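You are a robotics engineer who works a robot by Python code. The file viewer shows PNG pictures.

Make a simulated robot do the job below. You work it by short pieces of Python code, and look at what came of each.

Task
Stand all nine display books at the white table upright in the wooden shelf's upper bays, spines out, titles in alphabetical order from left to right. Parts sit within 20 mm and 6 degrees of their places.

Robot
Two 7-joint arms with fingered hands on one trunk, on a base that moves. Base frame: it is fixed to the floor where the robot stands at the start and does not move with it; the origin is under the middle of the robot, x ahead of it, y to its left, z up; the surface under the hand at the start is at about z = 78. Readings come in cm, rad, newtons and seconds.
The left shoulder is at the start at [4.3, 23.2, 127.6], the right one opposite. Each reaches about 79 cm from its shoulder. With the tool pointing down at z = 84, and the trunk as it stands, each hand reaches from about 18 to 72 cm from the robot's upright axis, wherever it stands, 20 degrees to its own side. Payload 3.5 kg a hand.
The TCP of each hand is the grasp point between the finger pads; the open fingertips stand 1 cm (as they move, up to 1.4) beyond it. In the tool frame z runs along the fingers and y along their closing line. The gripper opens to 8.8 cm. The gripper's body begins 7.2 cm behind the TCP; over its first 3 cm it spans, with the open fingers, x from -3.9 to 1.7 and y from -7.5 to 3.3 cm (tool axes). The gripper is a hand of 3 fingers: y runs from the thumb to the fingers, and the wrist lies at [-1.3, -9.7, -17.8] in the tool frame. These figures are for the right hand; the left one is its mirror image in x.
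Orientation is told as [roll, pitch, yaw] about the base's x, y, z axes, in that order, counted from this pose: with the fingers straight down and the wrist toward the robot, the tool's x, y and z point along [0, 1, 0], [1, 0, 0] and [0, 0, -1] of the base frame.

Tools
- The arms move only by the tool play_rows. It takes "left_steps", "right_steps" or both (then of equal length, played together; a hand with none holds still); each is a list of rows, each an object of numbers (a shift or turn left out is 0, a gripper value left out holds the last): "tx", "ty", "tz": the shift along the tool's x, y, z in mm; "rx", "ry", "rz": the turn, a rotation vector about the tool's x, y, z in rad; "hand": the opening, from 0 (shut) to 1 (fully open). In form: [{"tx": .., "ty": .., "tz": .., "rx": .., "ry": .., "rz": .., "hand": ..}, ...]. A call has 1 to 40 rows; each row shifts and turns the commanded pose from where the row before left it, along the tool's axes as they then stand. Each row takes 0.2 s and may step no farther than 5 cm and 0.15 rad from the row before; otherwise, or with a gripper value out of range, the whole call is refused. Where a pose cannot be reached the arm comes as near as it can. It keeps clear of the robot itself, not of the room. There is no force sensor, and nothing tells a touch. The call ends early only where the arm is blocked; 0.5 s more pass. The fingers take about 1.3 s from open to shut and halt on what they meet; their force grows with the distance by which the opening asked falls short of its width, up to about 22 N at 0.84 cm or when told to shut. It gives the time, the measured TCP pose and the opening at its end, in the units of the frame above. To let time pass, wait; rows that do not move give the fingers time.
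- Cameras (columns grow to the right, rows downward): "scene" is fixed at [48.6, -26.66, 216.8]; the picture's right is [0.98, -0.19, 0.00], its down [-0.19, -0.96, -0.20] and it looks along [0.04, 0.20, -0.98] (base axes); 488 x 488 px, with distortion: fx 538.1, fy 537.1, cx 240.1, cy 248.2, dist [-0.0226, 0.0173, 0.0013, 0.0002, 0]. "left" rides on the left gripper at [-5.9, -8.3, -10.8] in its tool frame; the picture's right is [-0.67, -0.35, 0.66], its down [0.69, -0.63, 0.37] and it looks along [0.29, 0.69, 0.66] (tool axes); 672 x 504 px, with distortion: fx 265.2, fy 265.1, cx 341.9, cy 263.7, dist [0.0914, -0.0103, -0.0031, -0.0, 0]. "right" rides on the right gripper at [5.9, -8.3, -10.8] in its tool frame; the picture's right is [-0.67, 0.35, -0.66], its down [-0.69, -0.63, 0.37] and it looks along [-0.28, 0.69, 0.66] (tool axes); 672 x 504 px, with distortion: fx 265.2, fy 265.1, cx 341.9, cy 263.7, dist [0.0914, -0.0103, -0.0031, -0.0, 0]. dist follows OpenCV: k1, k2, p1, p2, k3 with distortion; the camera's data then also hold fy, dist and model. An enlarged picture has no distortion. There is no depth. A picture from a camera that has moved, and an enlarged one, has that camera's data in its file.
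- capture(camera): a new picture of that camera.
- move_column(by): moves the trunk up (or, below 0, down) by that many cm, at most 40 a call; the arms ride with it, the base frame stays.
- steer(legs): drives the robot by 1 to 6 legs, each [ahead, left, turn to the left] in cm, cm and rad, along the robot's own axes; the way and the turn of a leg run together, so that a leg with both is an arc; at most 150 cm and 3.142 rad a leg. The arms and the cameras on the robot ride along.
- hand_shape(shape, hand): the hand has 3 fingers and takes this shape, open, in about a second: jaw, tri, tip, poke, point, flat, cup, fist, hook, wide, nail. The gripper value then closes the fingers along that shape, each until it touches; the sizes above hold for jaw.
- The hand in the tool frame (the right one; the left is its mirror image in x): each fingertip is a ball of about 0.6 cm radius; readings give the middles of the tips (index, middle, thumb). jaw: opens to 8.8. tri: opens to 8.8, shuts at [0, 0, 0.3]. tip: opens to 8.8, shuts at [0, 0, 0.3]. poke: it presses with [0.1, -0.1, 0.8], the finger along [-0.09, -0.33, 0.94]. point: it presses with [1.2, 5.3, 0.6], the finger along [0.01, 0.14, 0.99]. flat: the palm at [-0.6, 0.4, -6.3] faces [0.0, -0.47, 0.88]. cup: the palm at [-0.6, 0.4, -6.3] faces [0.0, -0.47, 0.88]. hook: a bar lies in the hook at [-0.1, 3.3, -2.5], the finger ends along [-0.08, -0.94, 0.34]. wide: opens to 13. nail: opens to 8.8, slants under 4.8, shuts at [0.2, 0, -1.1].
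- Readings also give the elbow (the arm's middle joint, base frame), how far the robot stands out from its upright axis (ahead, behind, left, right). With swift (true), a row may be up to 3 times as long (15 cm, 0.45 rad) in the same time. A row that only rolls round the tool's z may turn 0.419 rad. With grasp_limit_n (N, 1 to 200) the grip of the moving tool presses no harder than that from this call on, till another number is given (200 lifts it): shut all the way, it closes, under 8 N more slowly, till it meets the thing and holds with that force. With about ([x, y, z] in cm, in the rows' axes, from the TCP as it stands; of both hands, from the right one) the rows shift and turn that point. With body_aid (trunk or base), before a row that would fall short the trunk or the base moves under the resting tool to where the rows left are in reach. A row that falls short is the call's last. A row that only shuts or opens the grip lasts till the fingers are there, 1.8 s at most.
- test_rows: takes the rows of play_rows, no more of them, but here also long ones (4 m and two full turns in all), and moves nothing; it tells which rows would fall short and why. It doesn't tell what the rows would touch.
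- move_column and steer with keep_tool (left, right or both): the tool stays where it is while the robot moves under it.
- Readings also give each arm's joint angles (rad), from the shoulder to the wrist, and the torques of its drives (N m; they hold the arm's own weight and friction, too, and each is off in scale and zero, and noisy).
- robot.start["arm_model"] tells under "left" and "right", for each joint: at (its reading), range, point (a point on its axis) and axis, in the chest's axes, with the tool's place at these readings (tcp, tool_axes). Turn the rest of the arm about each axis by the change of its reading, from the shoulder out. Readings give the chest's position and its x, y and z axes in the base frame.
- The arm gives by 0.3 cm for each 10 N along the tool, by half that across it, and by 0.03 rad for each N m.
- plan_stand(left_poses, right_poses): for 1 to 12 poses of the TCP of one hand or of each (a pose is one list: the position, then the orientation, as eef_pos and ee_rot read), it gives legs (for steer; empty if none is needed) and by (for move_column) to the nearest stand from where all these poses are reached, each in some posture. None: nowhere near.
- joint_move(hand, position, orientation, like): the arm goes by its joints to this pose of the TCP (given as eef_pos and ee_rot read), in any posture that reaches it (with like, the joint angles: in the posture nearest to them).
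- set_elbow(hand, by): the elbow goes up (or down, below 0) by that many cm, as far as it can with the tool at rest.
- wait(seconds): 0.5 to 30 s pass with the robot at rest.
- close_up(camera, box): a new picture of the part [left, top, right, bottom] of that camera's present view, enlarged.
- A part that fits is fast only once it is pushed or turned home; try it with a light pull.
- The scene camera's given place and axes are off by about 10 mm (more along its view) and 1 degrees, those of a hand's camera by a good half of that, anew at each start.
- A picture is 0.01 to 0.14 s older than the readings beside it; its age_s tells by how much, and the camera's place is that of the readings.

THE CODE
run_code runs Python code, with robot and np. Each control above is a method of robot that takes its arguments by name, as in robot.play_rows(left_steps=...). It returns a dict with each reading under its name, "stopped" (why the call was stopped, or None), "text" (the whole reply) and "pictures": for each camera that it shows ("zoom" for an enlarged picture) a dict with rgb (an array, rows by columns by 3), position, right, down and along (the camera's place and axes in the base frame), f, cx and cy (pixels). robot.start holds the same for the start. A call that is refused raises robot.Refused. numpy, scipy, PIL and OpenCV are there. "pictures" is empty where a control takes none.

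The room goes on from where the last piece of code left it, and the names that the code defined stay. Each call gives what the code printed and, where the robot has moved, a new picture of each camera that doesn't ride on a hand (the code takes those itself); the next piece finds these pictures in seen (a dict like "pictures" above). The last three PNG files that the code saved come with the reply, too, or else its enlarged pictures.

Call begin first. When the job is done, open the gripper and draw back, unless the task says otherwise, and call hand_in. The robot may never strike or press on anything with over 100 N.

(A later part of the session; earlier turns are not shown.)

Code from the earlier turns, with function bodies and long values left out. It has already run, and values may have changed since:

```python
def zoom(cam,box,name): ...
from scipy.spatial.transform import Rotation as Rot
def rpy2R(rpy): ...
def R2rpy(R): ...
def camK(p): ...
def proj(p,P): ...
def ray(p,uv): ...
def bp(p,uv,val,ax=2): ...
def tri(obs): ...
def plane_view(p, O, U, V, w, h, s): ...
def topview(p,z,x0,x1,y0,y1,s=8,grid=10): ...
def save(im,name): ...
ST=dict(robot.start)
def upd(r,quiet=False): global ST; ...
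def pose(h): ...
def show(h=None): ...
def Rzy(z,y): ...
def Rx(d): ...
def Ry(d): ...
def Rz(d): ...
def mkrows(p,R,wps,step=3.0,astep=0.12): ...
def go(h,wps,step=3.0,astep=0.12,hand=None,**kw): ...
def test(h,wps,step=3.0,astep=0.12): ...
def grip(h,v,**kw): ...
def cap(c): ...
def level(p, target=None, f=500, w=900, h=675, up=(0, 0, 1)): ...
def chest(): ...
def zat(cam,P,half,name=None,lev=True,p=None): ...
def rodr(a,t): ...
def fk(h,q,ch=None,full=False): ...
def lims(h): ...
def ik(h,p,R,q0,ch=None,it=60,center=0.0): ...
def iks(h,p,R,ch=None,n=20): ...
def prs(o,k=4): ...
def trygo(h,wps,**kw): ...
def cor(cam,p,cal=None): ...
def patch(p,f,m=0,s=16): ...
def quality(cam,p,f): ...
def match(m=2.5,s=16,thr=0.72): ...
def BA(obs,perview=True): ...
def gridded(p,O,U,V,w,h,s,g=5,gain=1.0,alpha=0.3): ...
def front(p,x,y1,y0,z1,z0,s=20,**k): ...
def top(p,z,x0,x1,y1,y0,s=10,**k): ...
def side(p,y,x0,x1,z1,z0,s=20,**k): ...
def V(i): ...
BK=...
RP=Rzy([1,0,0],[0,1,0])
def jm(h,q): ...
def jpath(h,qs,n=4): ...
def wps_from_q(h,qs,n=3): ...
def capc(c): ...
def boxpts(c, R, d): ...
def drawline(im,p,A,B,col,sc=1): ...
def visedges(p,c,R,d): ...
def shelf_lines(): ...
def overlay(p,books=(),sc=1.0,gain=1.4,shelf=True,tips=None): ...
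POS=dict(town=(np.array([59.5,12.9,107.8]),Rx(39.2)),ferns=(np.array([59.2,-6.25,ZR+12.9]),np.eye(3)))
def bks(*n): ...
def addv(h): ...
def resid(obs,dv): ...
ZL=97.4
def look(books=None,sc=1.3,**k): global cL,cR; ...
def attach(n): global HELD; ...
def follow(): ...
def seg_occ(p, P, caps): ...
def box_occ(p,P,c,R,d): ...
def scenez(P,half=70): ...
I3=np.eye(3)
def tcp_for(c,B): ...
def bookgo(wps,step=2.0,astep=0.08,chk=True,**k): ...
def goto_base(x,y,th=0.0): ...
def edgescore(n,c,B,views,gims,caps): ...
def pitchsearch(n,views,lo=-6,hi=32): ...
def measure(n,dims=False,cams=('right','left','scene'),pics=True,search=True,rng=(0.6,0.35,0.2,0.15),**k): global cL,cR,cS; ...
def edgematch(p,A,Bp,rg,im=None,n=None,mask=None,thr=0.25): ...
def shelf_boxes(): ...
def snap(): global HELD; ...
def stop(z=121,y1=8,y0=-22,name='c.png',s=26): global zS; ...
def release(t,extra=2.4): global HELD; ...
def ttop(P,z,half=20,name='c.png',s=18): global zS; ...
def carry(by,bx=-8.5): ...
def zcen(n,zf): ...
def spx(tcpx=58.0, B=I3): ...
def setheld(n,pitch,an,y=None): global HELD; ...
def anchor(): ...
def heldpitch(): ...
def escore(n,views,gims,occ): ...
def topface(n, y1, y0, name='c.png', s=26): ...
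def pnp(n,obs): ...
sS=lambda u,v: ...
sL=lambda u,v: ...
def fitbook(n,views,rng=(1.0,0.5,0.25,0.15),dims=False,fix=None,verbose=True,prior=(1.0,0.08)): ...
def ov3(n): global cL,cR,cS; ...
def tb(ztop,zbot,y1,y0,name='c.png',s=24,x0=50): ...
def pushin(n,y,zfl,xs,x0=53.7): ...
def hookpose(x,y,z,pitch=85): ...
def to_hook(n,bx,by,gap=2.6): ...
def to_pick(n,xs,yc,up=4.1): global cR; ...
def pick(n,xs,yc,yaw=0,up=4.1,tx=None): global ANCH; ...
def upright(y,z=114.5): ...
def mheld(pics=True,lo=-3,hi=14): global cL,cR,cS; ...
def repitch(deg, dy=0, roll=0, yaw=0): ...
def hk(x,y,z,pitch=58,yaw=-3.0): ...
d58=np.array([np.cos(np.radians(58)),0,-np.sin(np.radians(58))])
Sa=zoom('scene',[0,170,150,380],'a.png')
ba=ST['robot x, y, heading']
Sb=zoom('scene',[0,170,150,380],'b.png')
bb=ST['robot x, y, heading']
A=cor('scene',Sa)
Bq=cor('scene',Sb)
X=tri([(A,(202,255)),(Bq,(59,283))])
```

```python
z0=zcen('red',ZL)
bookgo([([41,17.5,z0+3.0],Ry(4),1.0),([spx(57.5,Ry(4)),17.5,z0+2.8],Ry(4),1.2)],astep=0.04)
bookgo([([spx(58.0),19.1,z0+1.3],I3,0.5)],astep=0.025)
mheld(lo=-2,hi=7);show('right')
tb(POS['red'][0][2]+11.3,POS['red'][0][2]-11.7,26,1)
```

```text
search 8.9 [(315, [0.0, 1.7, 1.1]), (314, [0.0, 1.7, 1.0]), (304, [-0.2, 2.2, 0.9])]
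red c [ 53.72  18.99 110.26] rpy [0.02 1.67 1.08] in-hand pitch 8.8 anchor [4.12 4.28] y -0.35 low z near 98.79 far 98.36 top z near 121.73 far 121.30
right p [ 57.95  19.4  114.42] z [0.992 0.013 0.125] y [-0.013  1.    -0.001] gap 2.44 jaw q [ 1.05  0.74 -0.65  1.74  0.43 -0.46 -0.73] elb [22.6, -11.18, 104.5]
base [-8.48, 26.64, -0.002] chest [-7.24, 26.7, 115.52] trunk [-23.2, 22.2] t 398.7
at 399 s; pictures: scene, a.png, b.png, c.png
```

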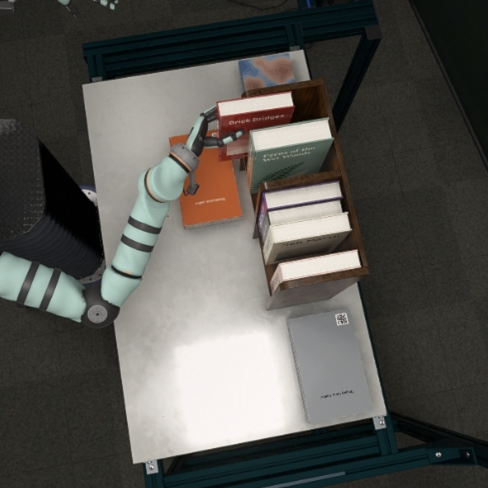

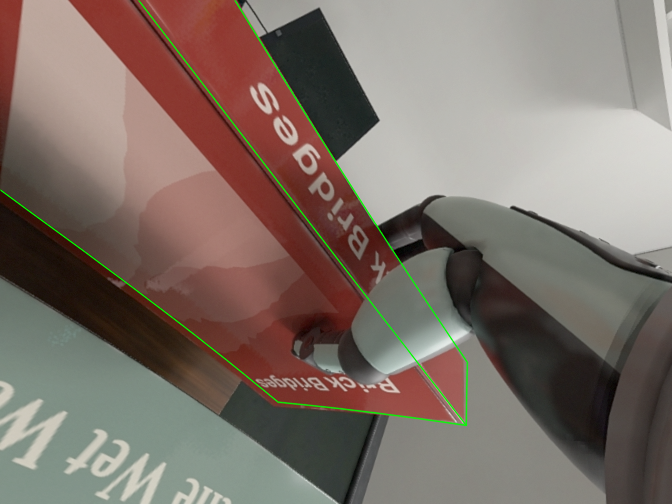

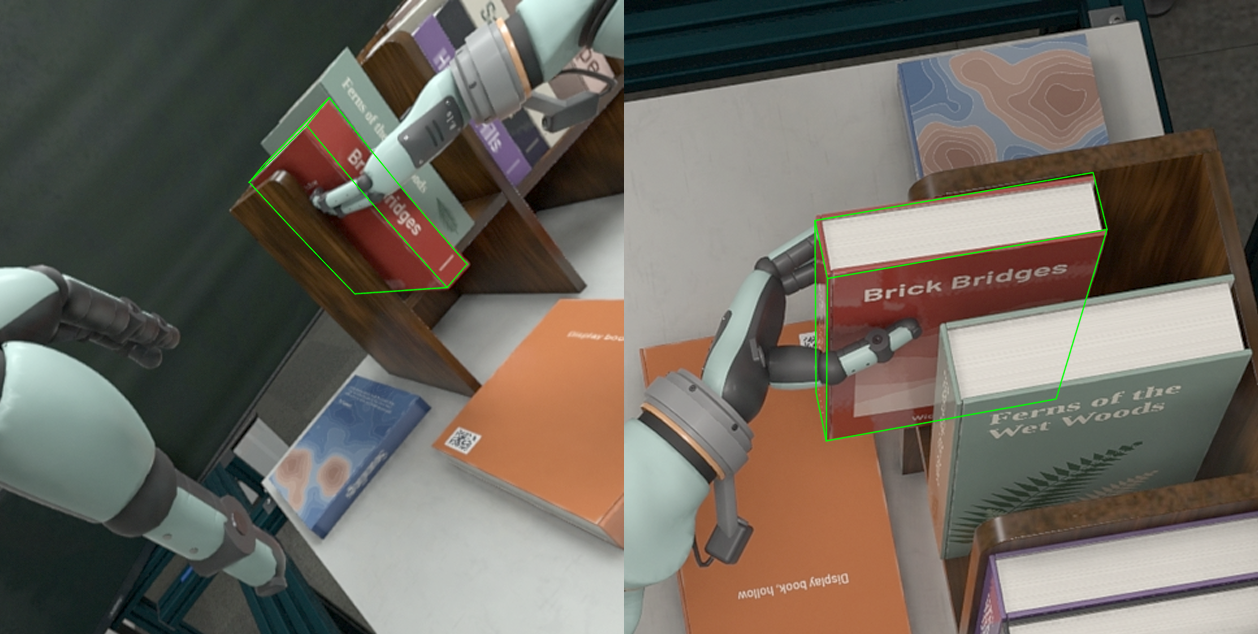

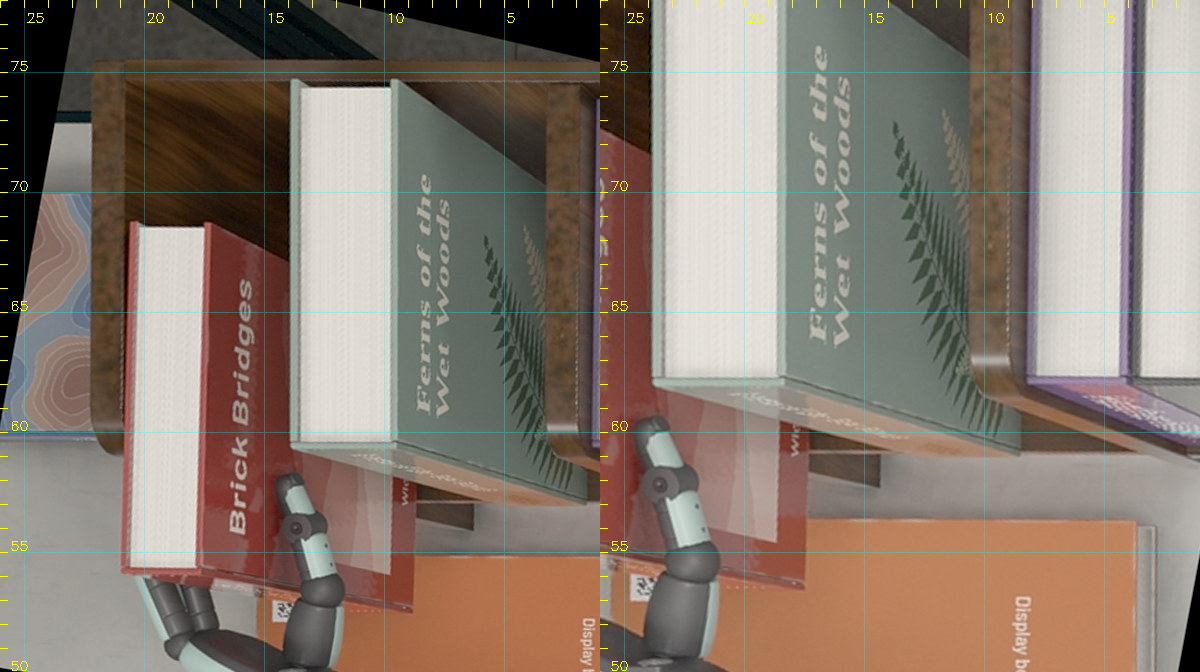

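```python
c,B=POS['red'];POS['red']=(np.array([53.77,19.22,c[2]]),Rz(-0.5)@Ry(1.67));attach('red')
bookgo([([spx(58.0),19.6,z0+0.7],I3,0.3),([spx(58.0),19.68,z0-0.1],I3,0.25)],astep=0.012)
show('right');print(POS['red'][0],Rot.from_matrix(POS['red'][1]).as_euler('xyz',degrees=True))
tb(ZL+22.95,ZL,26,1)
```

```text
right p [ 58.1   19.89 113.1 ] z [0.987 0.023 0.157] y [-0.023  1.    -0.001] gap 2.44 jaw q [ 1.01  0.7  -0.64  1.72  0.36 -0.4  -0.76] elb [21.93, -10.52, 102.88]
base [-8.48, 26.64, -0.002] chest [-7.2, 26.64, 115.61] trunk [-23.2, 22.2] t 400.6
[ 54.0572775   19.67121728 108.80646383] [ 0.04016921 -0.16302406  0.07531973]
at 401 s; pictures: scene, c.png
```

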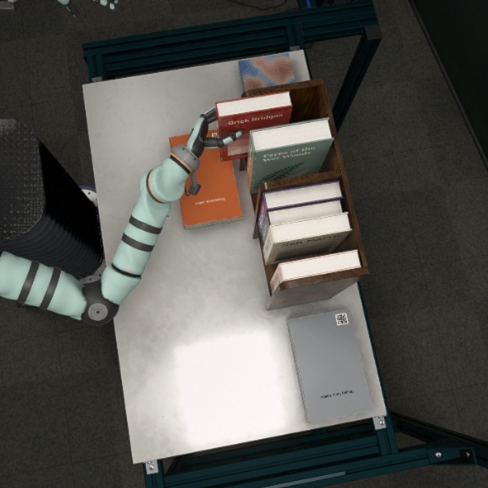

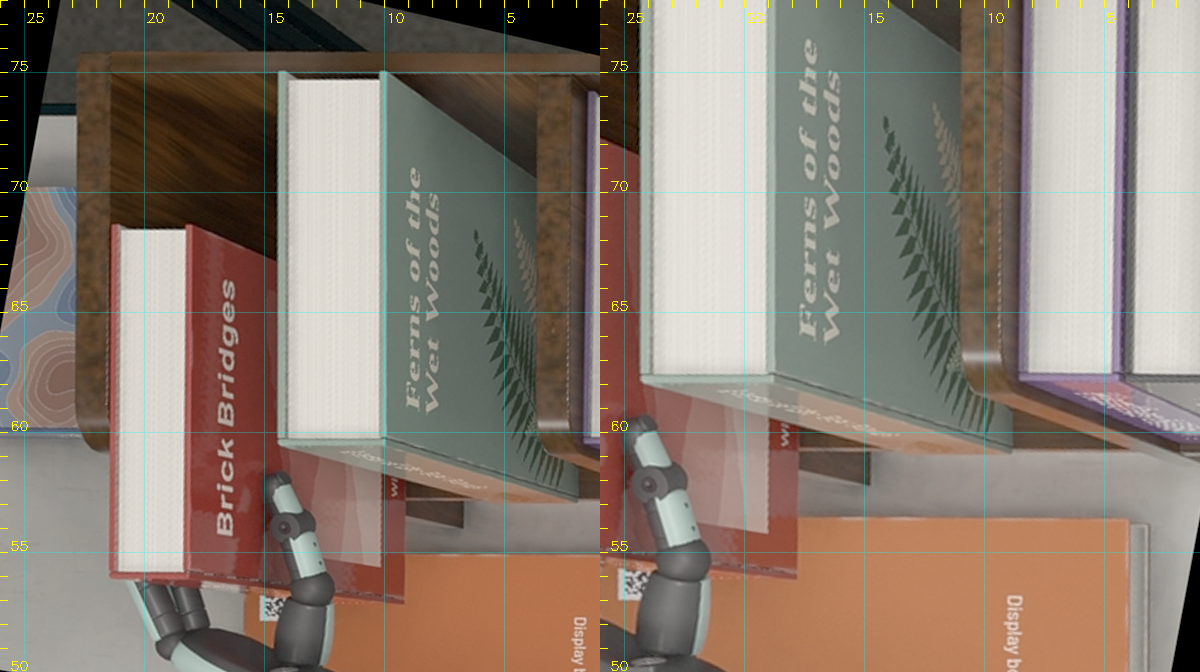

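```python
POS['red']=(np.array([53.9,19.6,z0]),Rx(-0.75));attach('red')
bookgo([([53.9,19.62,z0+0.4],Rx(-0.3),0.25),([53.9,19.7,z0+0.35],Rx(0.15),0.25),([53.9,19.7,z0-0.05],Rx(0.15),0.25)],astep=0.01)
tb(ZL+22.95,ZL,26,1,name='b.png')
release(3.28)
pushin('red',19.35,ZL,59.7,x0=53.9)
POS['red']=(np.array([59.7,19.7,z0]),I3)
tb(ZL+22.95,ZL,26,1)
```

```text
pushed to [58.46, 19.49, 102.43]
at 413 s; pictures: scene, b.png, c.png
```

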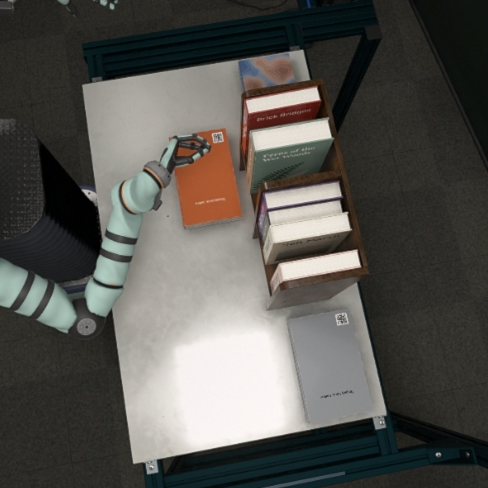

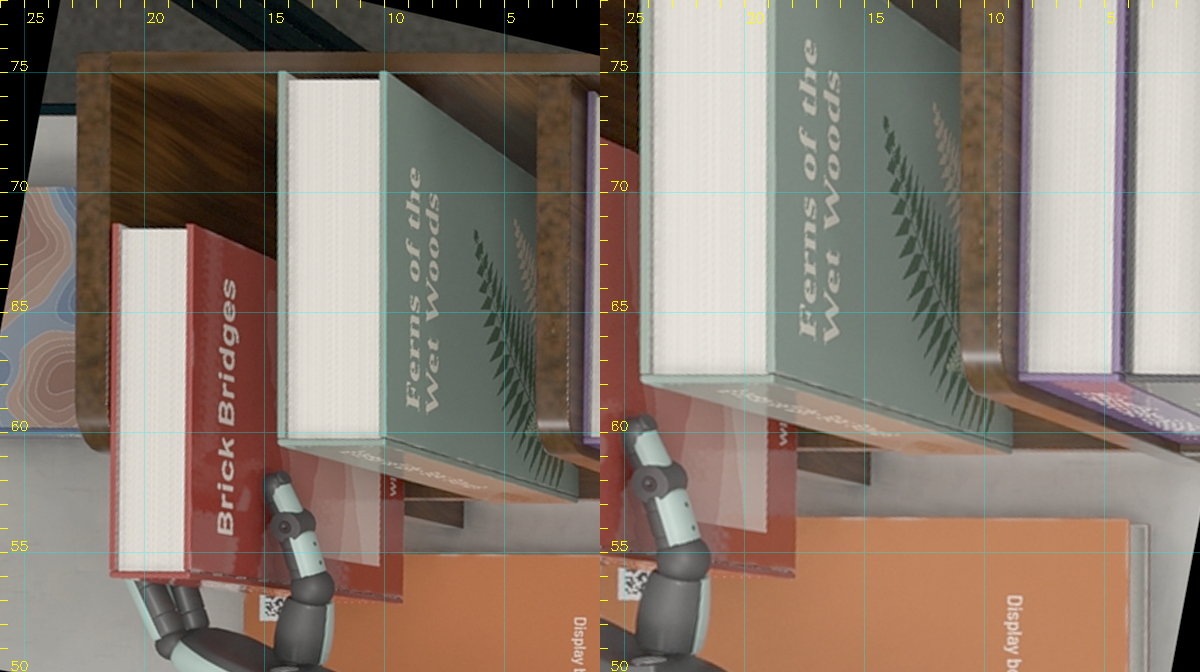

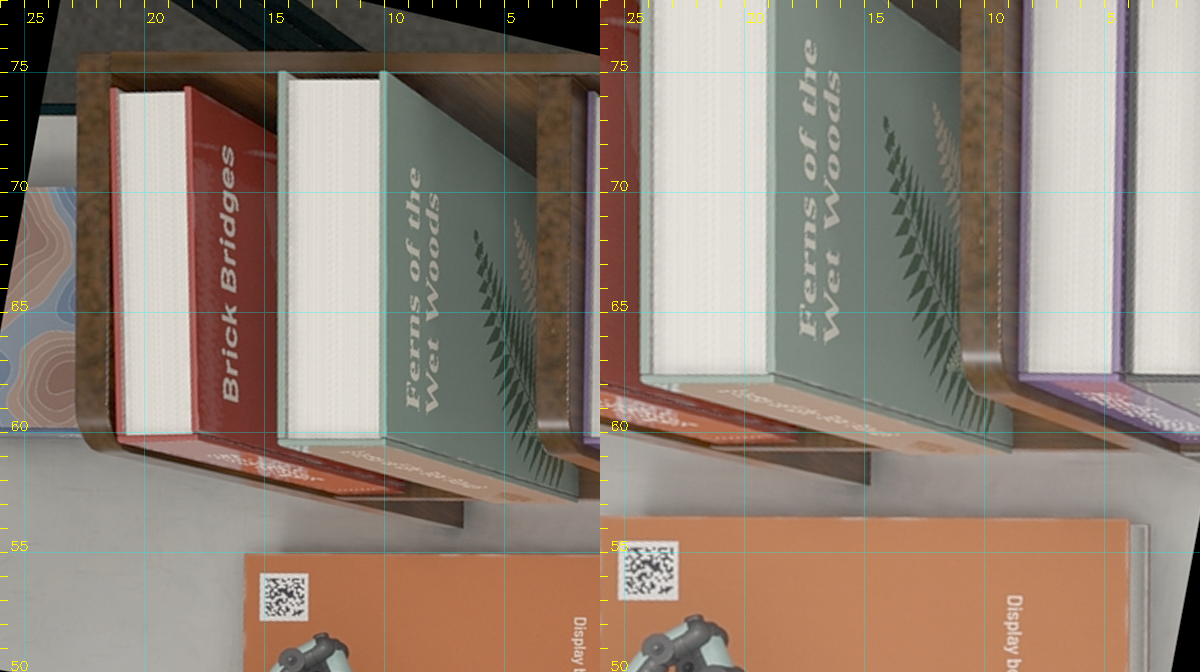

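```python
go('right',[([55,20.4,105],RP,2)],hand=6.6/8.8)
grip('right',6.6/8.8)
go('right',[([62.3,20.4,105],RP,1.0)]);print(ST['right_eef_pos'],ST['right_finger_gap'],ST['right_fingertips'])
grip('right',0.0,grasp_limit_n=5);print(ST['right_finger_gap'],ST['right_fingertips'])
upd(robot.play_rows(right_steps=[{'hand':6.3/8.8}],grasp_limit_n=200))
go('right',[([52,20.4,105],RP,1.5)])
tb(ZL+22.95,ZL,26,1)
```

```text
[62.52, 20.31, 104.99] 6.35 [[0.53, 3.9, 0.28], [-0.94, 3.73, 0.38], [-0.06, -3.83, 0.2]]
4.54 [[0.49, 3.02, 0.35], [-0.93, 3.12, 0.44], [-0.01, -2.76, 0.21]]
at 425 s; pictures: scene, c.png
```

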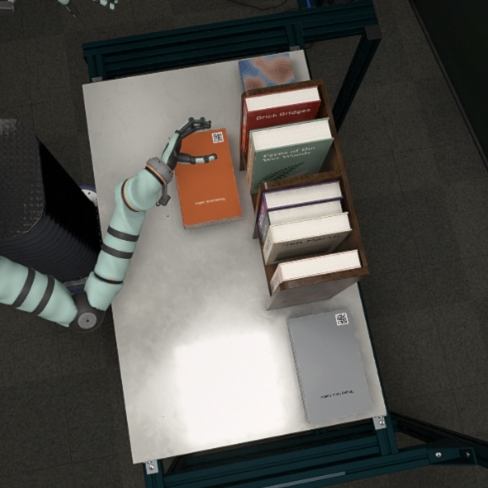

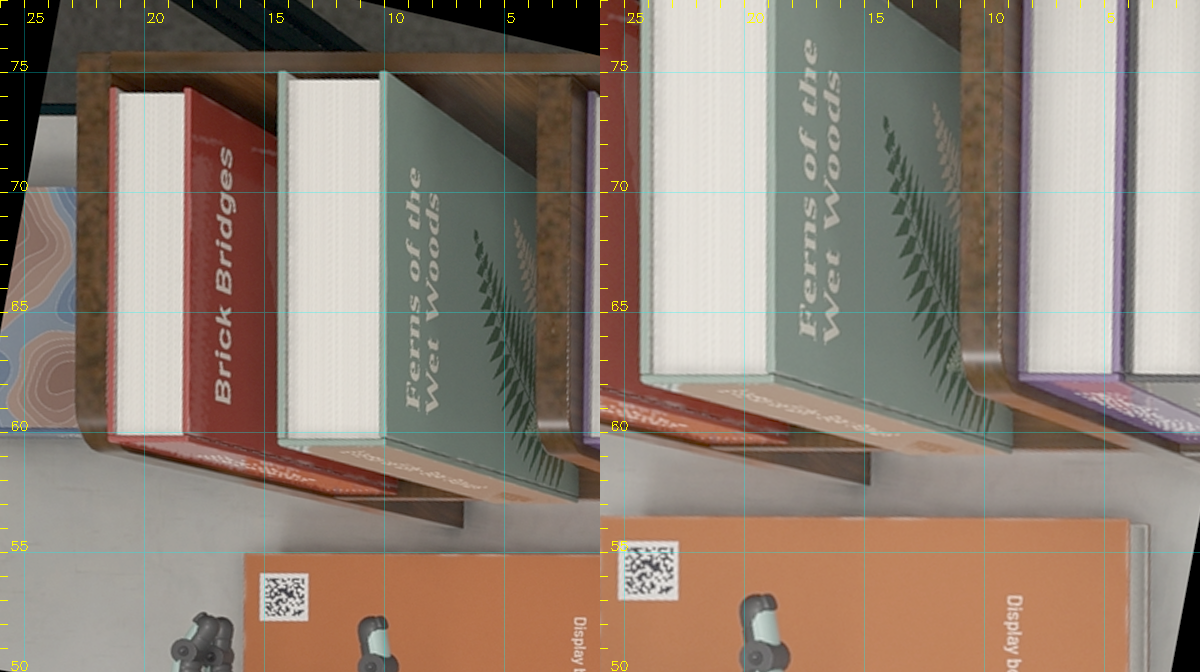

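```python
POS['red']=(np.array([59.65,19.78,z0]),I3)
assert trygo('right',[([46,14,101],Ry(30)@RP,3),hk(46,7,93)+(3,)],hand=1.0)
goto_base(-3.5,41)
P=np.array([59.8,20.6,81.2])
assert trygo('right',[hk(*(P-5*d58),yaw=-3.8)+(2,)])
show('right')
trygo('right',[hk(*P,yaw=-3.8)+(0.9,)]);print(ST['right_eef_pos'],ST['right_fingertips'],ST['right_joint torques'])
trygo('right',[hk(55,20.6,81.0,yaw=-3.8)+(0.8,),hk(44,20.6,80.9,yaw=-3.8)+(0.9,)]);print(ST['right_eef_pos'],ST['right_fingertips'],ST['right_joint torques'])
ttop([38,20],82.1,16,s=22)
```

```text
right p [57.19 20.53 85.46] z [ 0.524 -0.038 -0.851] y [ 0.067  0.998 -0.003] gap 8.59 jaw q [ 0.89  0.92 -0.78  1.46  1.71 -0.89 -1.01] elb [22.64, -2.17, 103.75]
base [-3.33, 40.85, 0.001] chest [-2.25, 41.06, 115.58] trunk [-23.3, 22.1] t 431.5
[59.68, 20.64, 81.05] [[0.47, 4.97, 0.19], [-0.87, 4.98, 0.36], [0.03, -5.0, 0.07]] [15.63, 4.34, 6.96, 1.77, 0.1, 0.28, -0.01]
[44.02, 20.3, 81.09] [[0.5, 4.08, 0.41], [-0.87, 4.98, 0.36], [0.02, -4.54, 0.06]] [7.15, 5.54, 5.08, 1.51, 0.23, -0.1, -0.03]
at 437 s; pictures: scene, c.png
```

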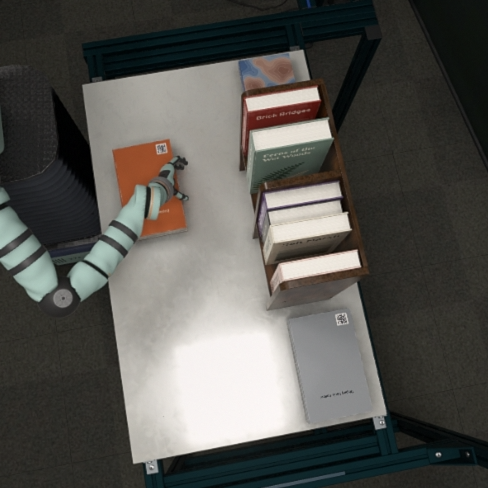

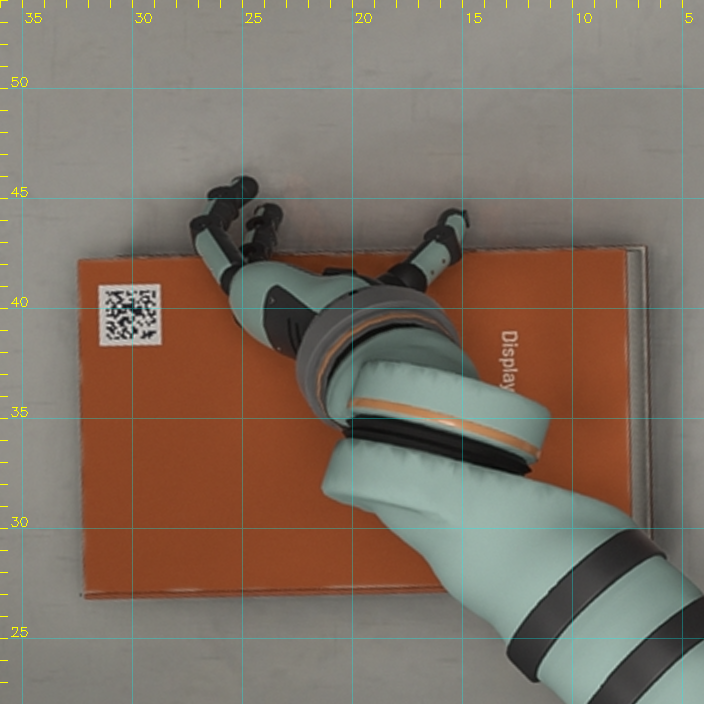

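```python
go('right',[hk(45.5,20.3,81.3,yaw=-3.8)+(0.8,),hk(45.5,20.3,87,yaw=-3.8)+(2,)])
upd(robot.steer(legs=[[-13,0,0]],keep_tool='right'))
assert trygo('right',[hookpose(45,19.95,86)+(2.5,),hookpose(45,19.95,80.0)+(1.0,)])
trygo('right',[hookpose(32,19.95,80.0)+(0.8,)]);print(ST['right_eef_pos'],ST['right_fingertips'],ST['right_joint torques'])
show('right')
ttop([24,20],82.1,16,s=22)
```

```text
[31.93, 19.89, 80.06] [[0.55, 5.02, 0.15], [-0.87, 4.98, 0.36], [0.01, -4.96, 0.05]] [12.66, 4.7, 6.95, 1.35, 0.32, -0.02, -0.09]
right p [31.93 19.89 80.06] z [ 0.087 -0.005 -0.996] y [ 0.045  0.999 -0.001] gap 8.45 jaw q [ 0.79  1.01 -0.86  1.59  2.   -1.15 -0.79] elb [7.11, -4.66, 103.63]
base [-16.23, 40.98, -0.001] chest [-15.33, 41.04, 115.62] trunk [-23.3, 22.2] t 450.5
at 450 s; pictures: scene, c.png
```

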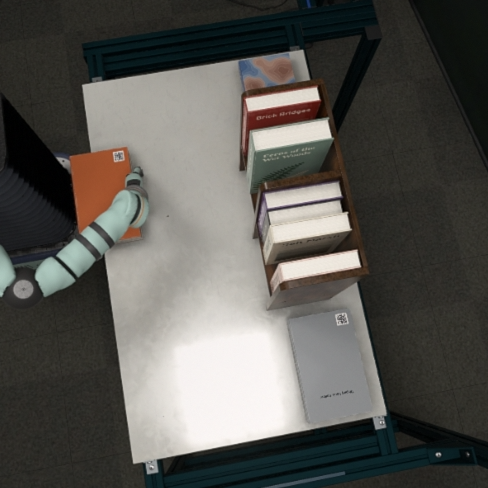

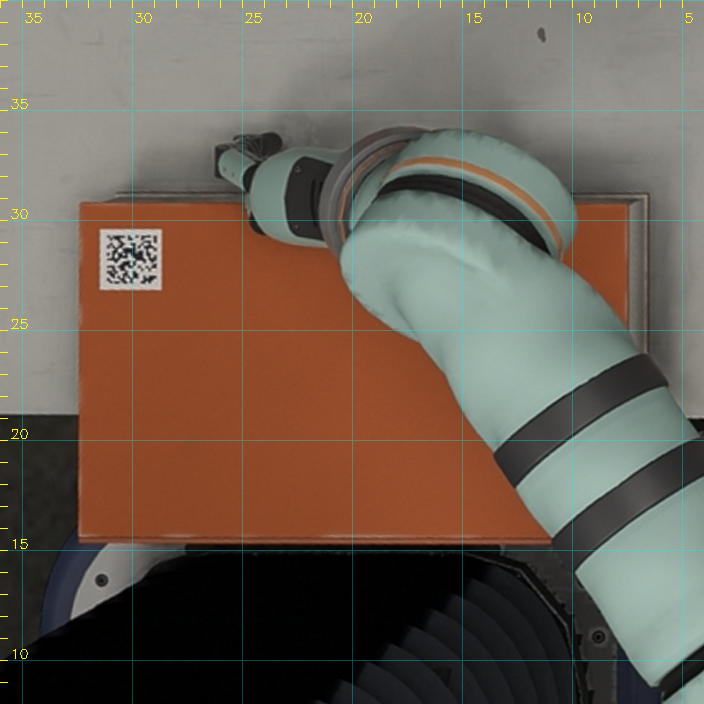

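```python
trygo('right',[hookpose(30.95,19.95,80.0)+(0.5,)])
BK['orange']=[15.5,3.9,24.95]
to_pick('orange',14.25,19.95,up=4.7)
```

```text
right p [ 9.75 15.4  80.05] z [ 1.    -0.002 -0.004] y [ 0.004 -0.     1.   ] gap 7.01 jaw q [-0.07  0.31 -0.25  1.8   0.26  0.99 -0.65] elb [-34.98, 6.83, 77.93]
base [-36.83, 39.48, -0.005] chest [-32.25, 39.5, 106.88] trunk [-15.3, 30.2] t 462.3
at 462 s; pictures: scene, c.png
```

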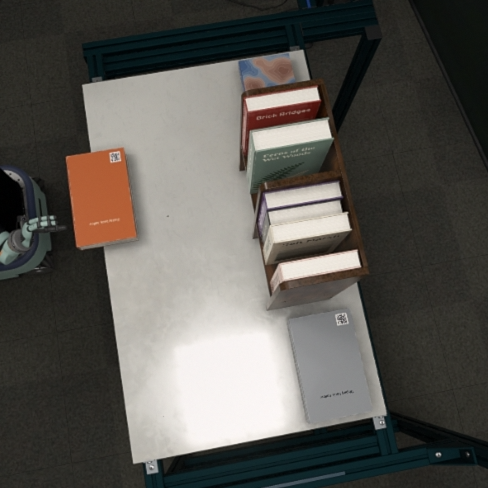

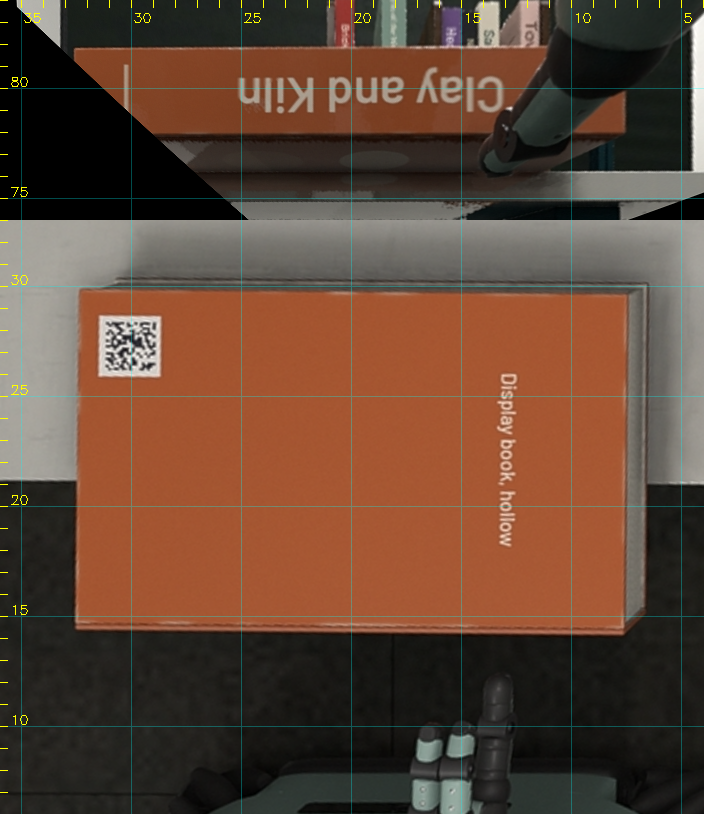

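```python
pick('orange',14.3,20.05,-0.6,up=4.7,tx=18.75)
carry(25)
upright(16.0,117.5)
mheld()
```

```text
3.17 [[0.5, 2.17, 0.31], [-0.99, 2.19, 0.27], [0.0, -2.38, 0.25]] [18.7, 15.39, 80.08]
orange c [13.26 20.1  85.4 ] rpy deg [88.3  -1.27 -1.69] d [15.5   3.9  24.95] shift [-0.17  0.1  -0.33] [-1.5 -0.9 -0.7] n [59, 60, 121] inl 0.93
 in hand: spine centre [ 4.75 -0.51 -4.58] pitch -1.1
3.06 [[0.57, 2.13, 0.34], [-0.99, 2.19, 0.27], [-0.07, -2.67, 0.2]] anchor [4.44807641 4.61346131] [4.6819087  4.66889703]
right p [ 15.78  18.46 113.96] z [ 1.     0.    -0.006] y [ 0.006 -0.002  1.   ] gap 3.01 jaw q [ 0.29 -0.07  0.06  2.24  0.14 -0.2  -0.12] elb [-24.22, 18.09, 85.85]
base [-36.83, 39.48, -0.005] chest [-35.41, 39.51, 115.48] trunk [-23.2, 22.3] t 472.9
right p [ 44.57   4.75 113.93] z [ 1.     0.007 -0.008] y [ 0.008 -0.003  1.   ] gap 3.0 jaw q [ 0.29 -0.07  0.06  2.25  0.14 -0.2  -0.12] elb [4.68, 3.71, 86.02]
base [-7.99, 25.29, 0.008] chest [-6.64, 25.25, 115.43] trunk [-23.2, 22.3] t 475.5
search 6.9 [(354, [0.2, 6.4, -1.3]), (345, [0.2, 6.4, -1.3]), (366, [0.5, 6.5, -1.2])]
orange c [ 39.9   15.73 113.18] rpy [ 0.51  6.45 -1.2 ] in-hand pitch 6.5 anchor [4.43 4.79] y -0.21 low z near 100.76 far 99.02 top z near 125.56 far 123.81
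at 481 s; pictures: scene, a.png, b.png
```

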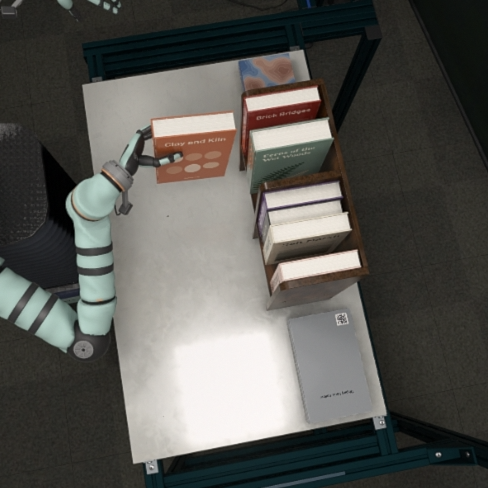

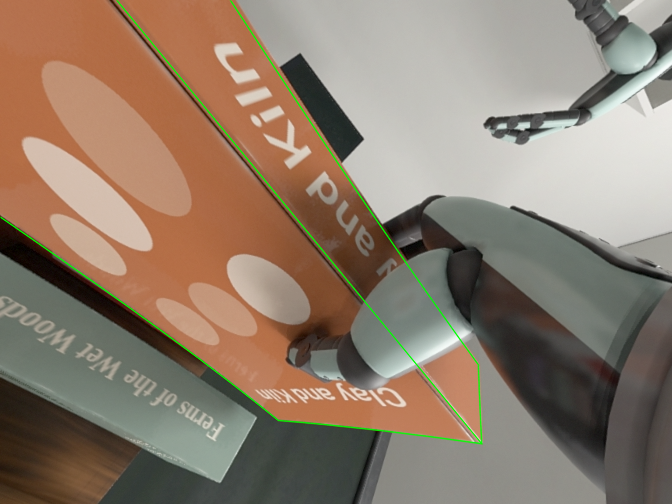

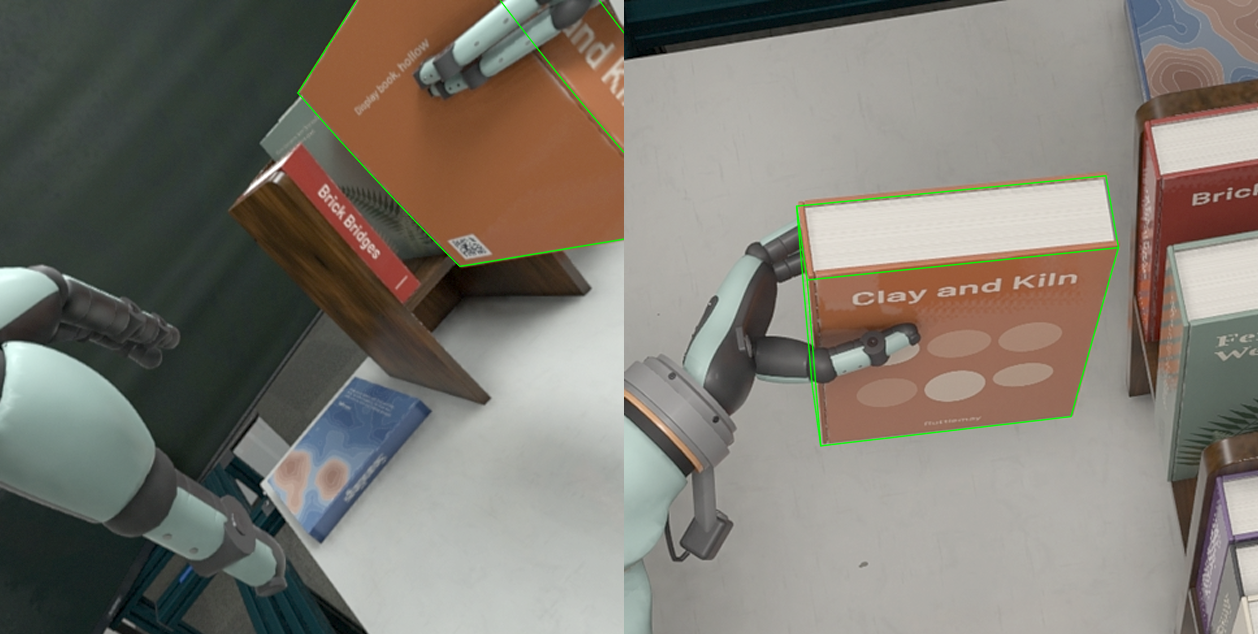

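```python
z0=zcen('orange',ZL)
bookgo([([42.0,15.68,z0+2.6],Ry(3),0.6)],astep=0.025)
mheld(lo=-2,hi=6);show('right')
print(boxpts(*POS['orange'],BK['orange']).round(2))
def faces(n,y1,y0,name='c.png',s=24,x0=38,x1=66):
    c,B=POS[n];z=scenez([54,(y1+y0)/2,110],max(80,(y1-y0)*3.3));sl=B[2,0]/B[0,0];ims=[]
    for sg in (1,-1):
        T=c+B@[0,0,sg*BK[n][2]/2];ims.append(gridded(z,[x1,y1,T[2]+sl*(x1-T[0])],[0,-1,0],[-1,0,-sl],y1-y0,x1-x0,s,gain=1.5))
    save(np.hstack(ims),name)
faces('orange',26,2)
```

```text
search 7.5 [(252, [-0.8, 3.8, 0.6]), (252, [-0.9, 3.8, 0.7]), (367, [-1.8, 4.4, 0.1])]
orange c [ 41.89  15.49 112.66] rpy [-1.78  4.43  0.13] in-hand pitch 8.0 anchor [4.39 4.78] y -0.52 low z near 100.29 far 99.09 top z near 125.15 far 123.96
right p [ 46.63  16.15 117.07] z [0.998 0.022 0.062] y [-0.021  1.    -0.008] gap 2.92 jaw q [ 0.91  0.92 -0.5   2.26  0.6  -0.87 -0.51] elb [19.35, -17.81, 104.43]
base [-8.0, 25.3, 0.008] chest [-6.6, 25.4, 115.53] trunk [-23.2, 22.3] t 482.0
[[ 40.94  13.15 100.29]
 [ 42.86  13.93 125.15]
 [ 40.92  17.05 100.17]
 [ 42.84  17.83 125.03]
 [ 56.39  13.19  99.09]
 [ 58.31  13.97 123.96]
 [ 56.37  17.09  98.97]
 [ 58.3   17.87 123.84]]
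at 482 s; pictures: scene, a.png, b.png, c.png
```

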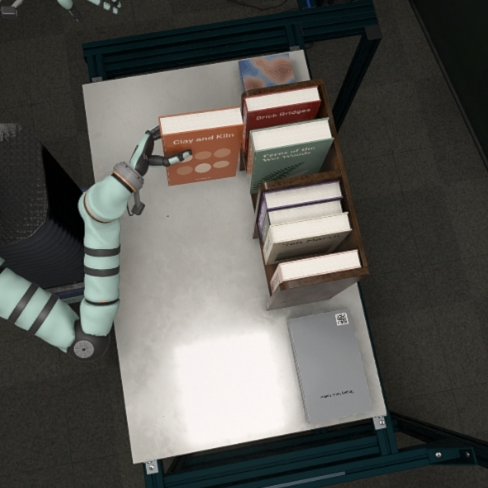

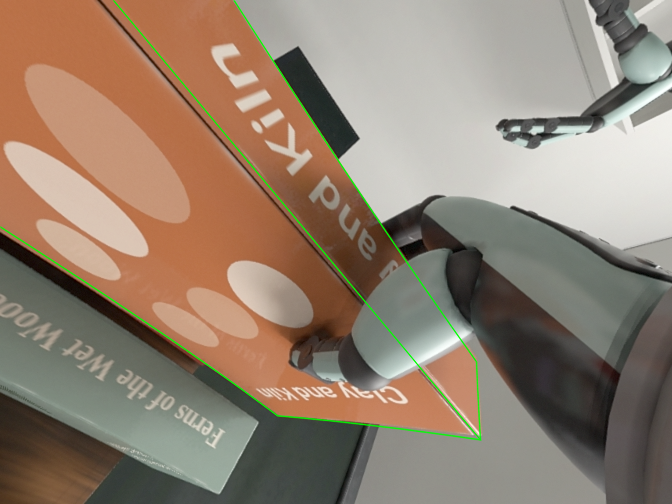

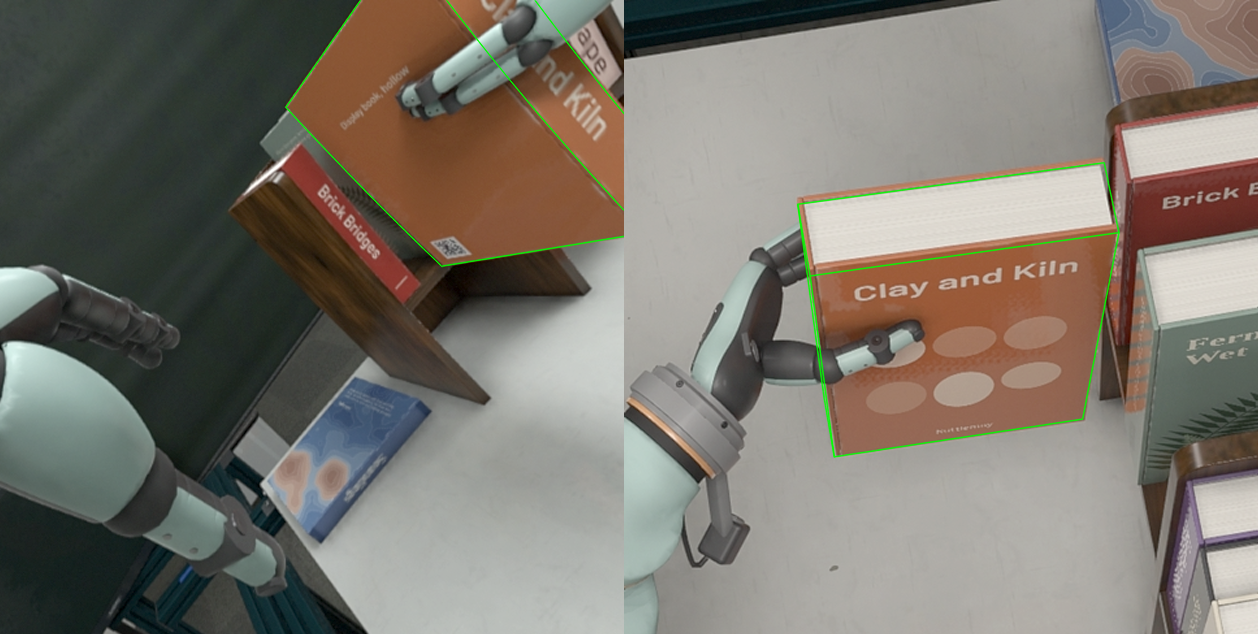

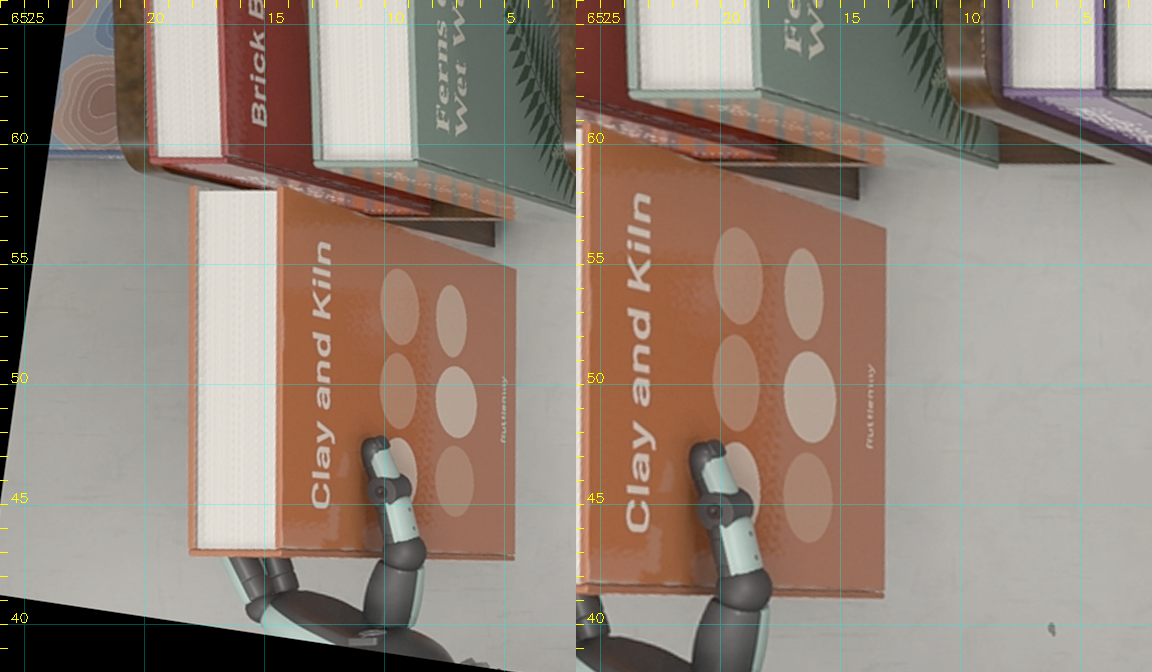

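```python
c,B=POS['orange'];POS['orange']=(np.array([c[0],15.66,c[2]]),Rz(-0.1)@Rx(-2.5)@Ry(4.4));attach('orange')
bookgo([([42.0,15.68,z0+2.7],Ry(4.2),0.4)],astep=0.012)
show('right');print(ST['right_fingertips'],POS['orange'][0],Rot.from_matrix(POS['orange'][1]).as_euler('xyz',degrees=True))
ov3('orange');faces('orange',26,2)
```

```text
right p [ 46.87  16.06 117.15] z [0.998 0.018 0.063] y [-0.02   0.999  0.029] gap 2.96 jaw q [ 0.88  0.89 -0.48  2.25  0.57 -0.85 -0.5 ] elb [19.05, -17.5, 103.59]
base [-8.0, 25.3, 0.008] chest [-6.61, 25.4, 115.53] trunk [-23.2, 22.3] t 483.0
[[0.67, 2.09, 0.28], [-0.82, 2.18, 0.26], [0.02, -2.52, 0.23]] [ 42.12941981  15.73827808 112.72538484] [-0.38041648  4.39128202 -0.18724202]
at 483 s; pictures: scene, a.png, b.png, c.png
```

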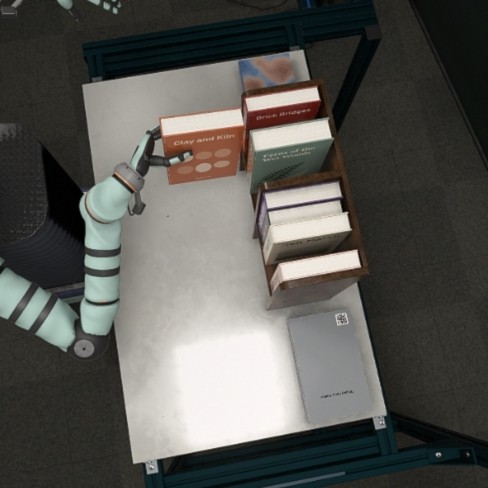

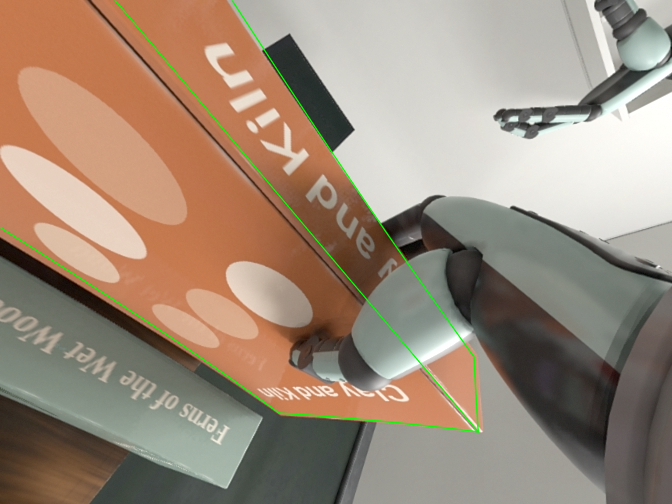

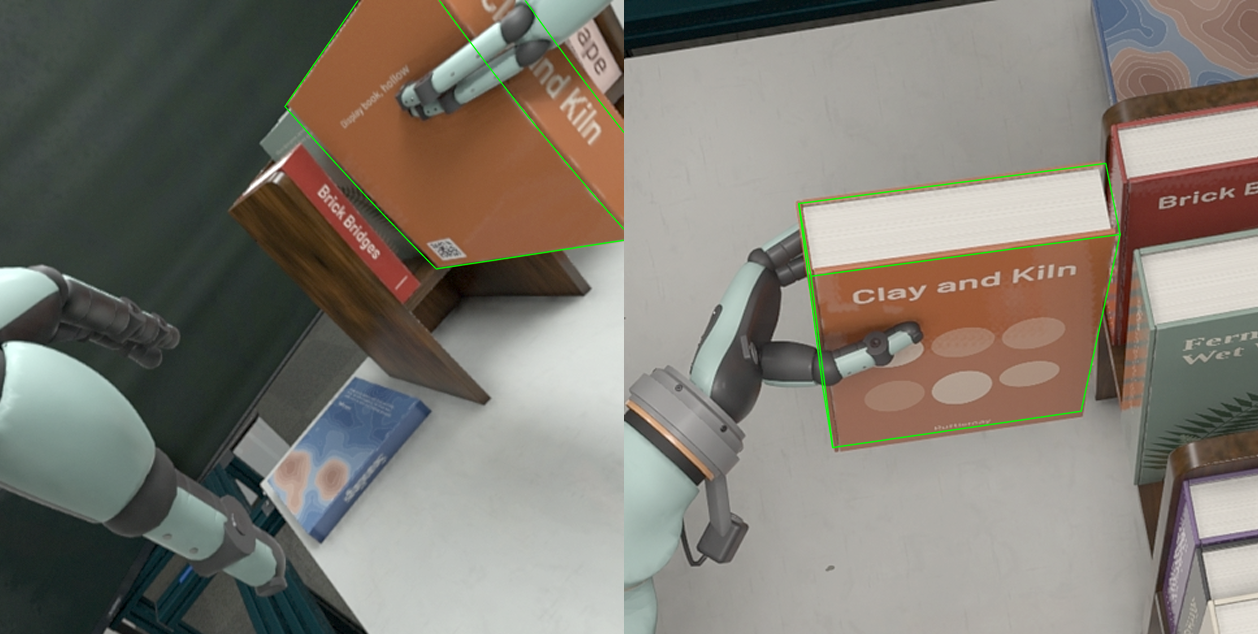

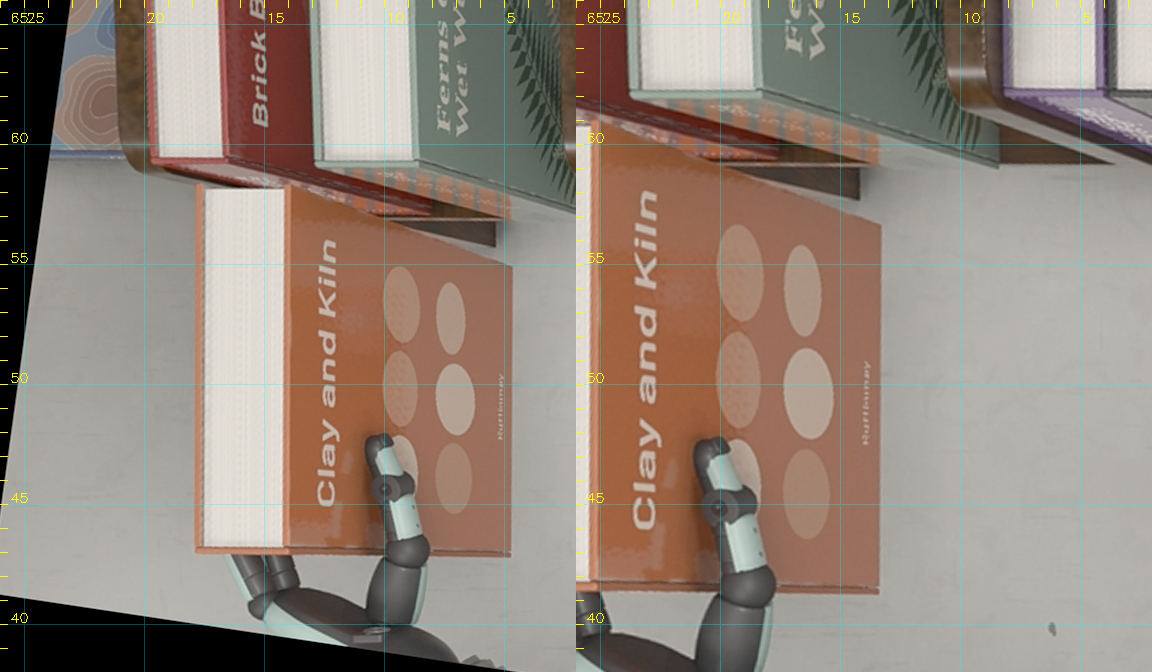

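```python
c,B=POS['orange'];POS['orange']=(np.array([c[0],15.6,c[2]]),Rz(-0.2)@Rx(-1.4)@Ry(4.2));attach('orange')
bookgo([([42.0,15.75,z0+2.7],Rx(0.5)@Ry(4.2),0.4)],astep=0.012)
faces('orange',26,2,name='b.png')
bookgo([([45.8,15.75,z0+2.7],Rx(0.5)@Ry(4.2),0.5)],astep=0.012)
show('right');print(ST['right_fingertips'],POS['orange'][0],Rot.from_matrix(POS['orange'][1]).as_euler('xyz',degrees=True))
faces('orange',26,2,x0=42,x1=76)
```

```text
right p [ 50.54  16.18 116.96] z [0.998 0.014 0.063] y [-0.018  0.998  0.061] gap 2.97 jaw q [ 0.92  0.86 -0.51  2.1   0.54 -0.72 -0.55] elb [20.01, -16.29, 104.36]
base [-8.0, 25.3, 0.008] chest [-6.6, 25.4, 115.53] trunk [-23.2, 22.3] t 485.9
[[0.47, 2.13, 0.3], [-0.82, 2.18, 0.26], [0.02, -2.52, 0.23]] [ 45.79592906  15.87120853 112.5259997 ] [ 0.4341406   4.24331112 -0.28210141]
at 486 s; pictures: scene, b.png, c.png
```

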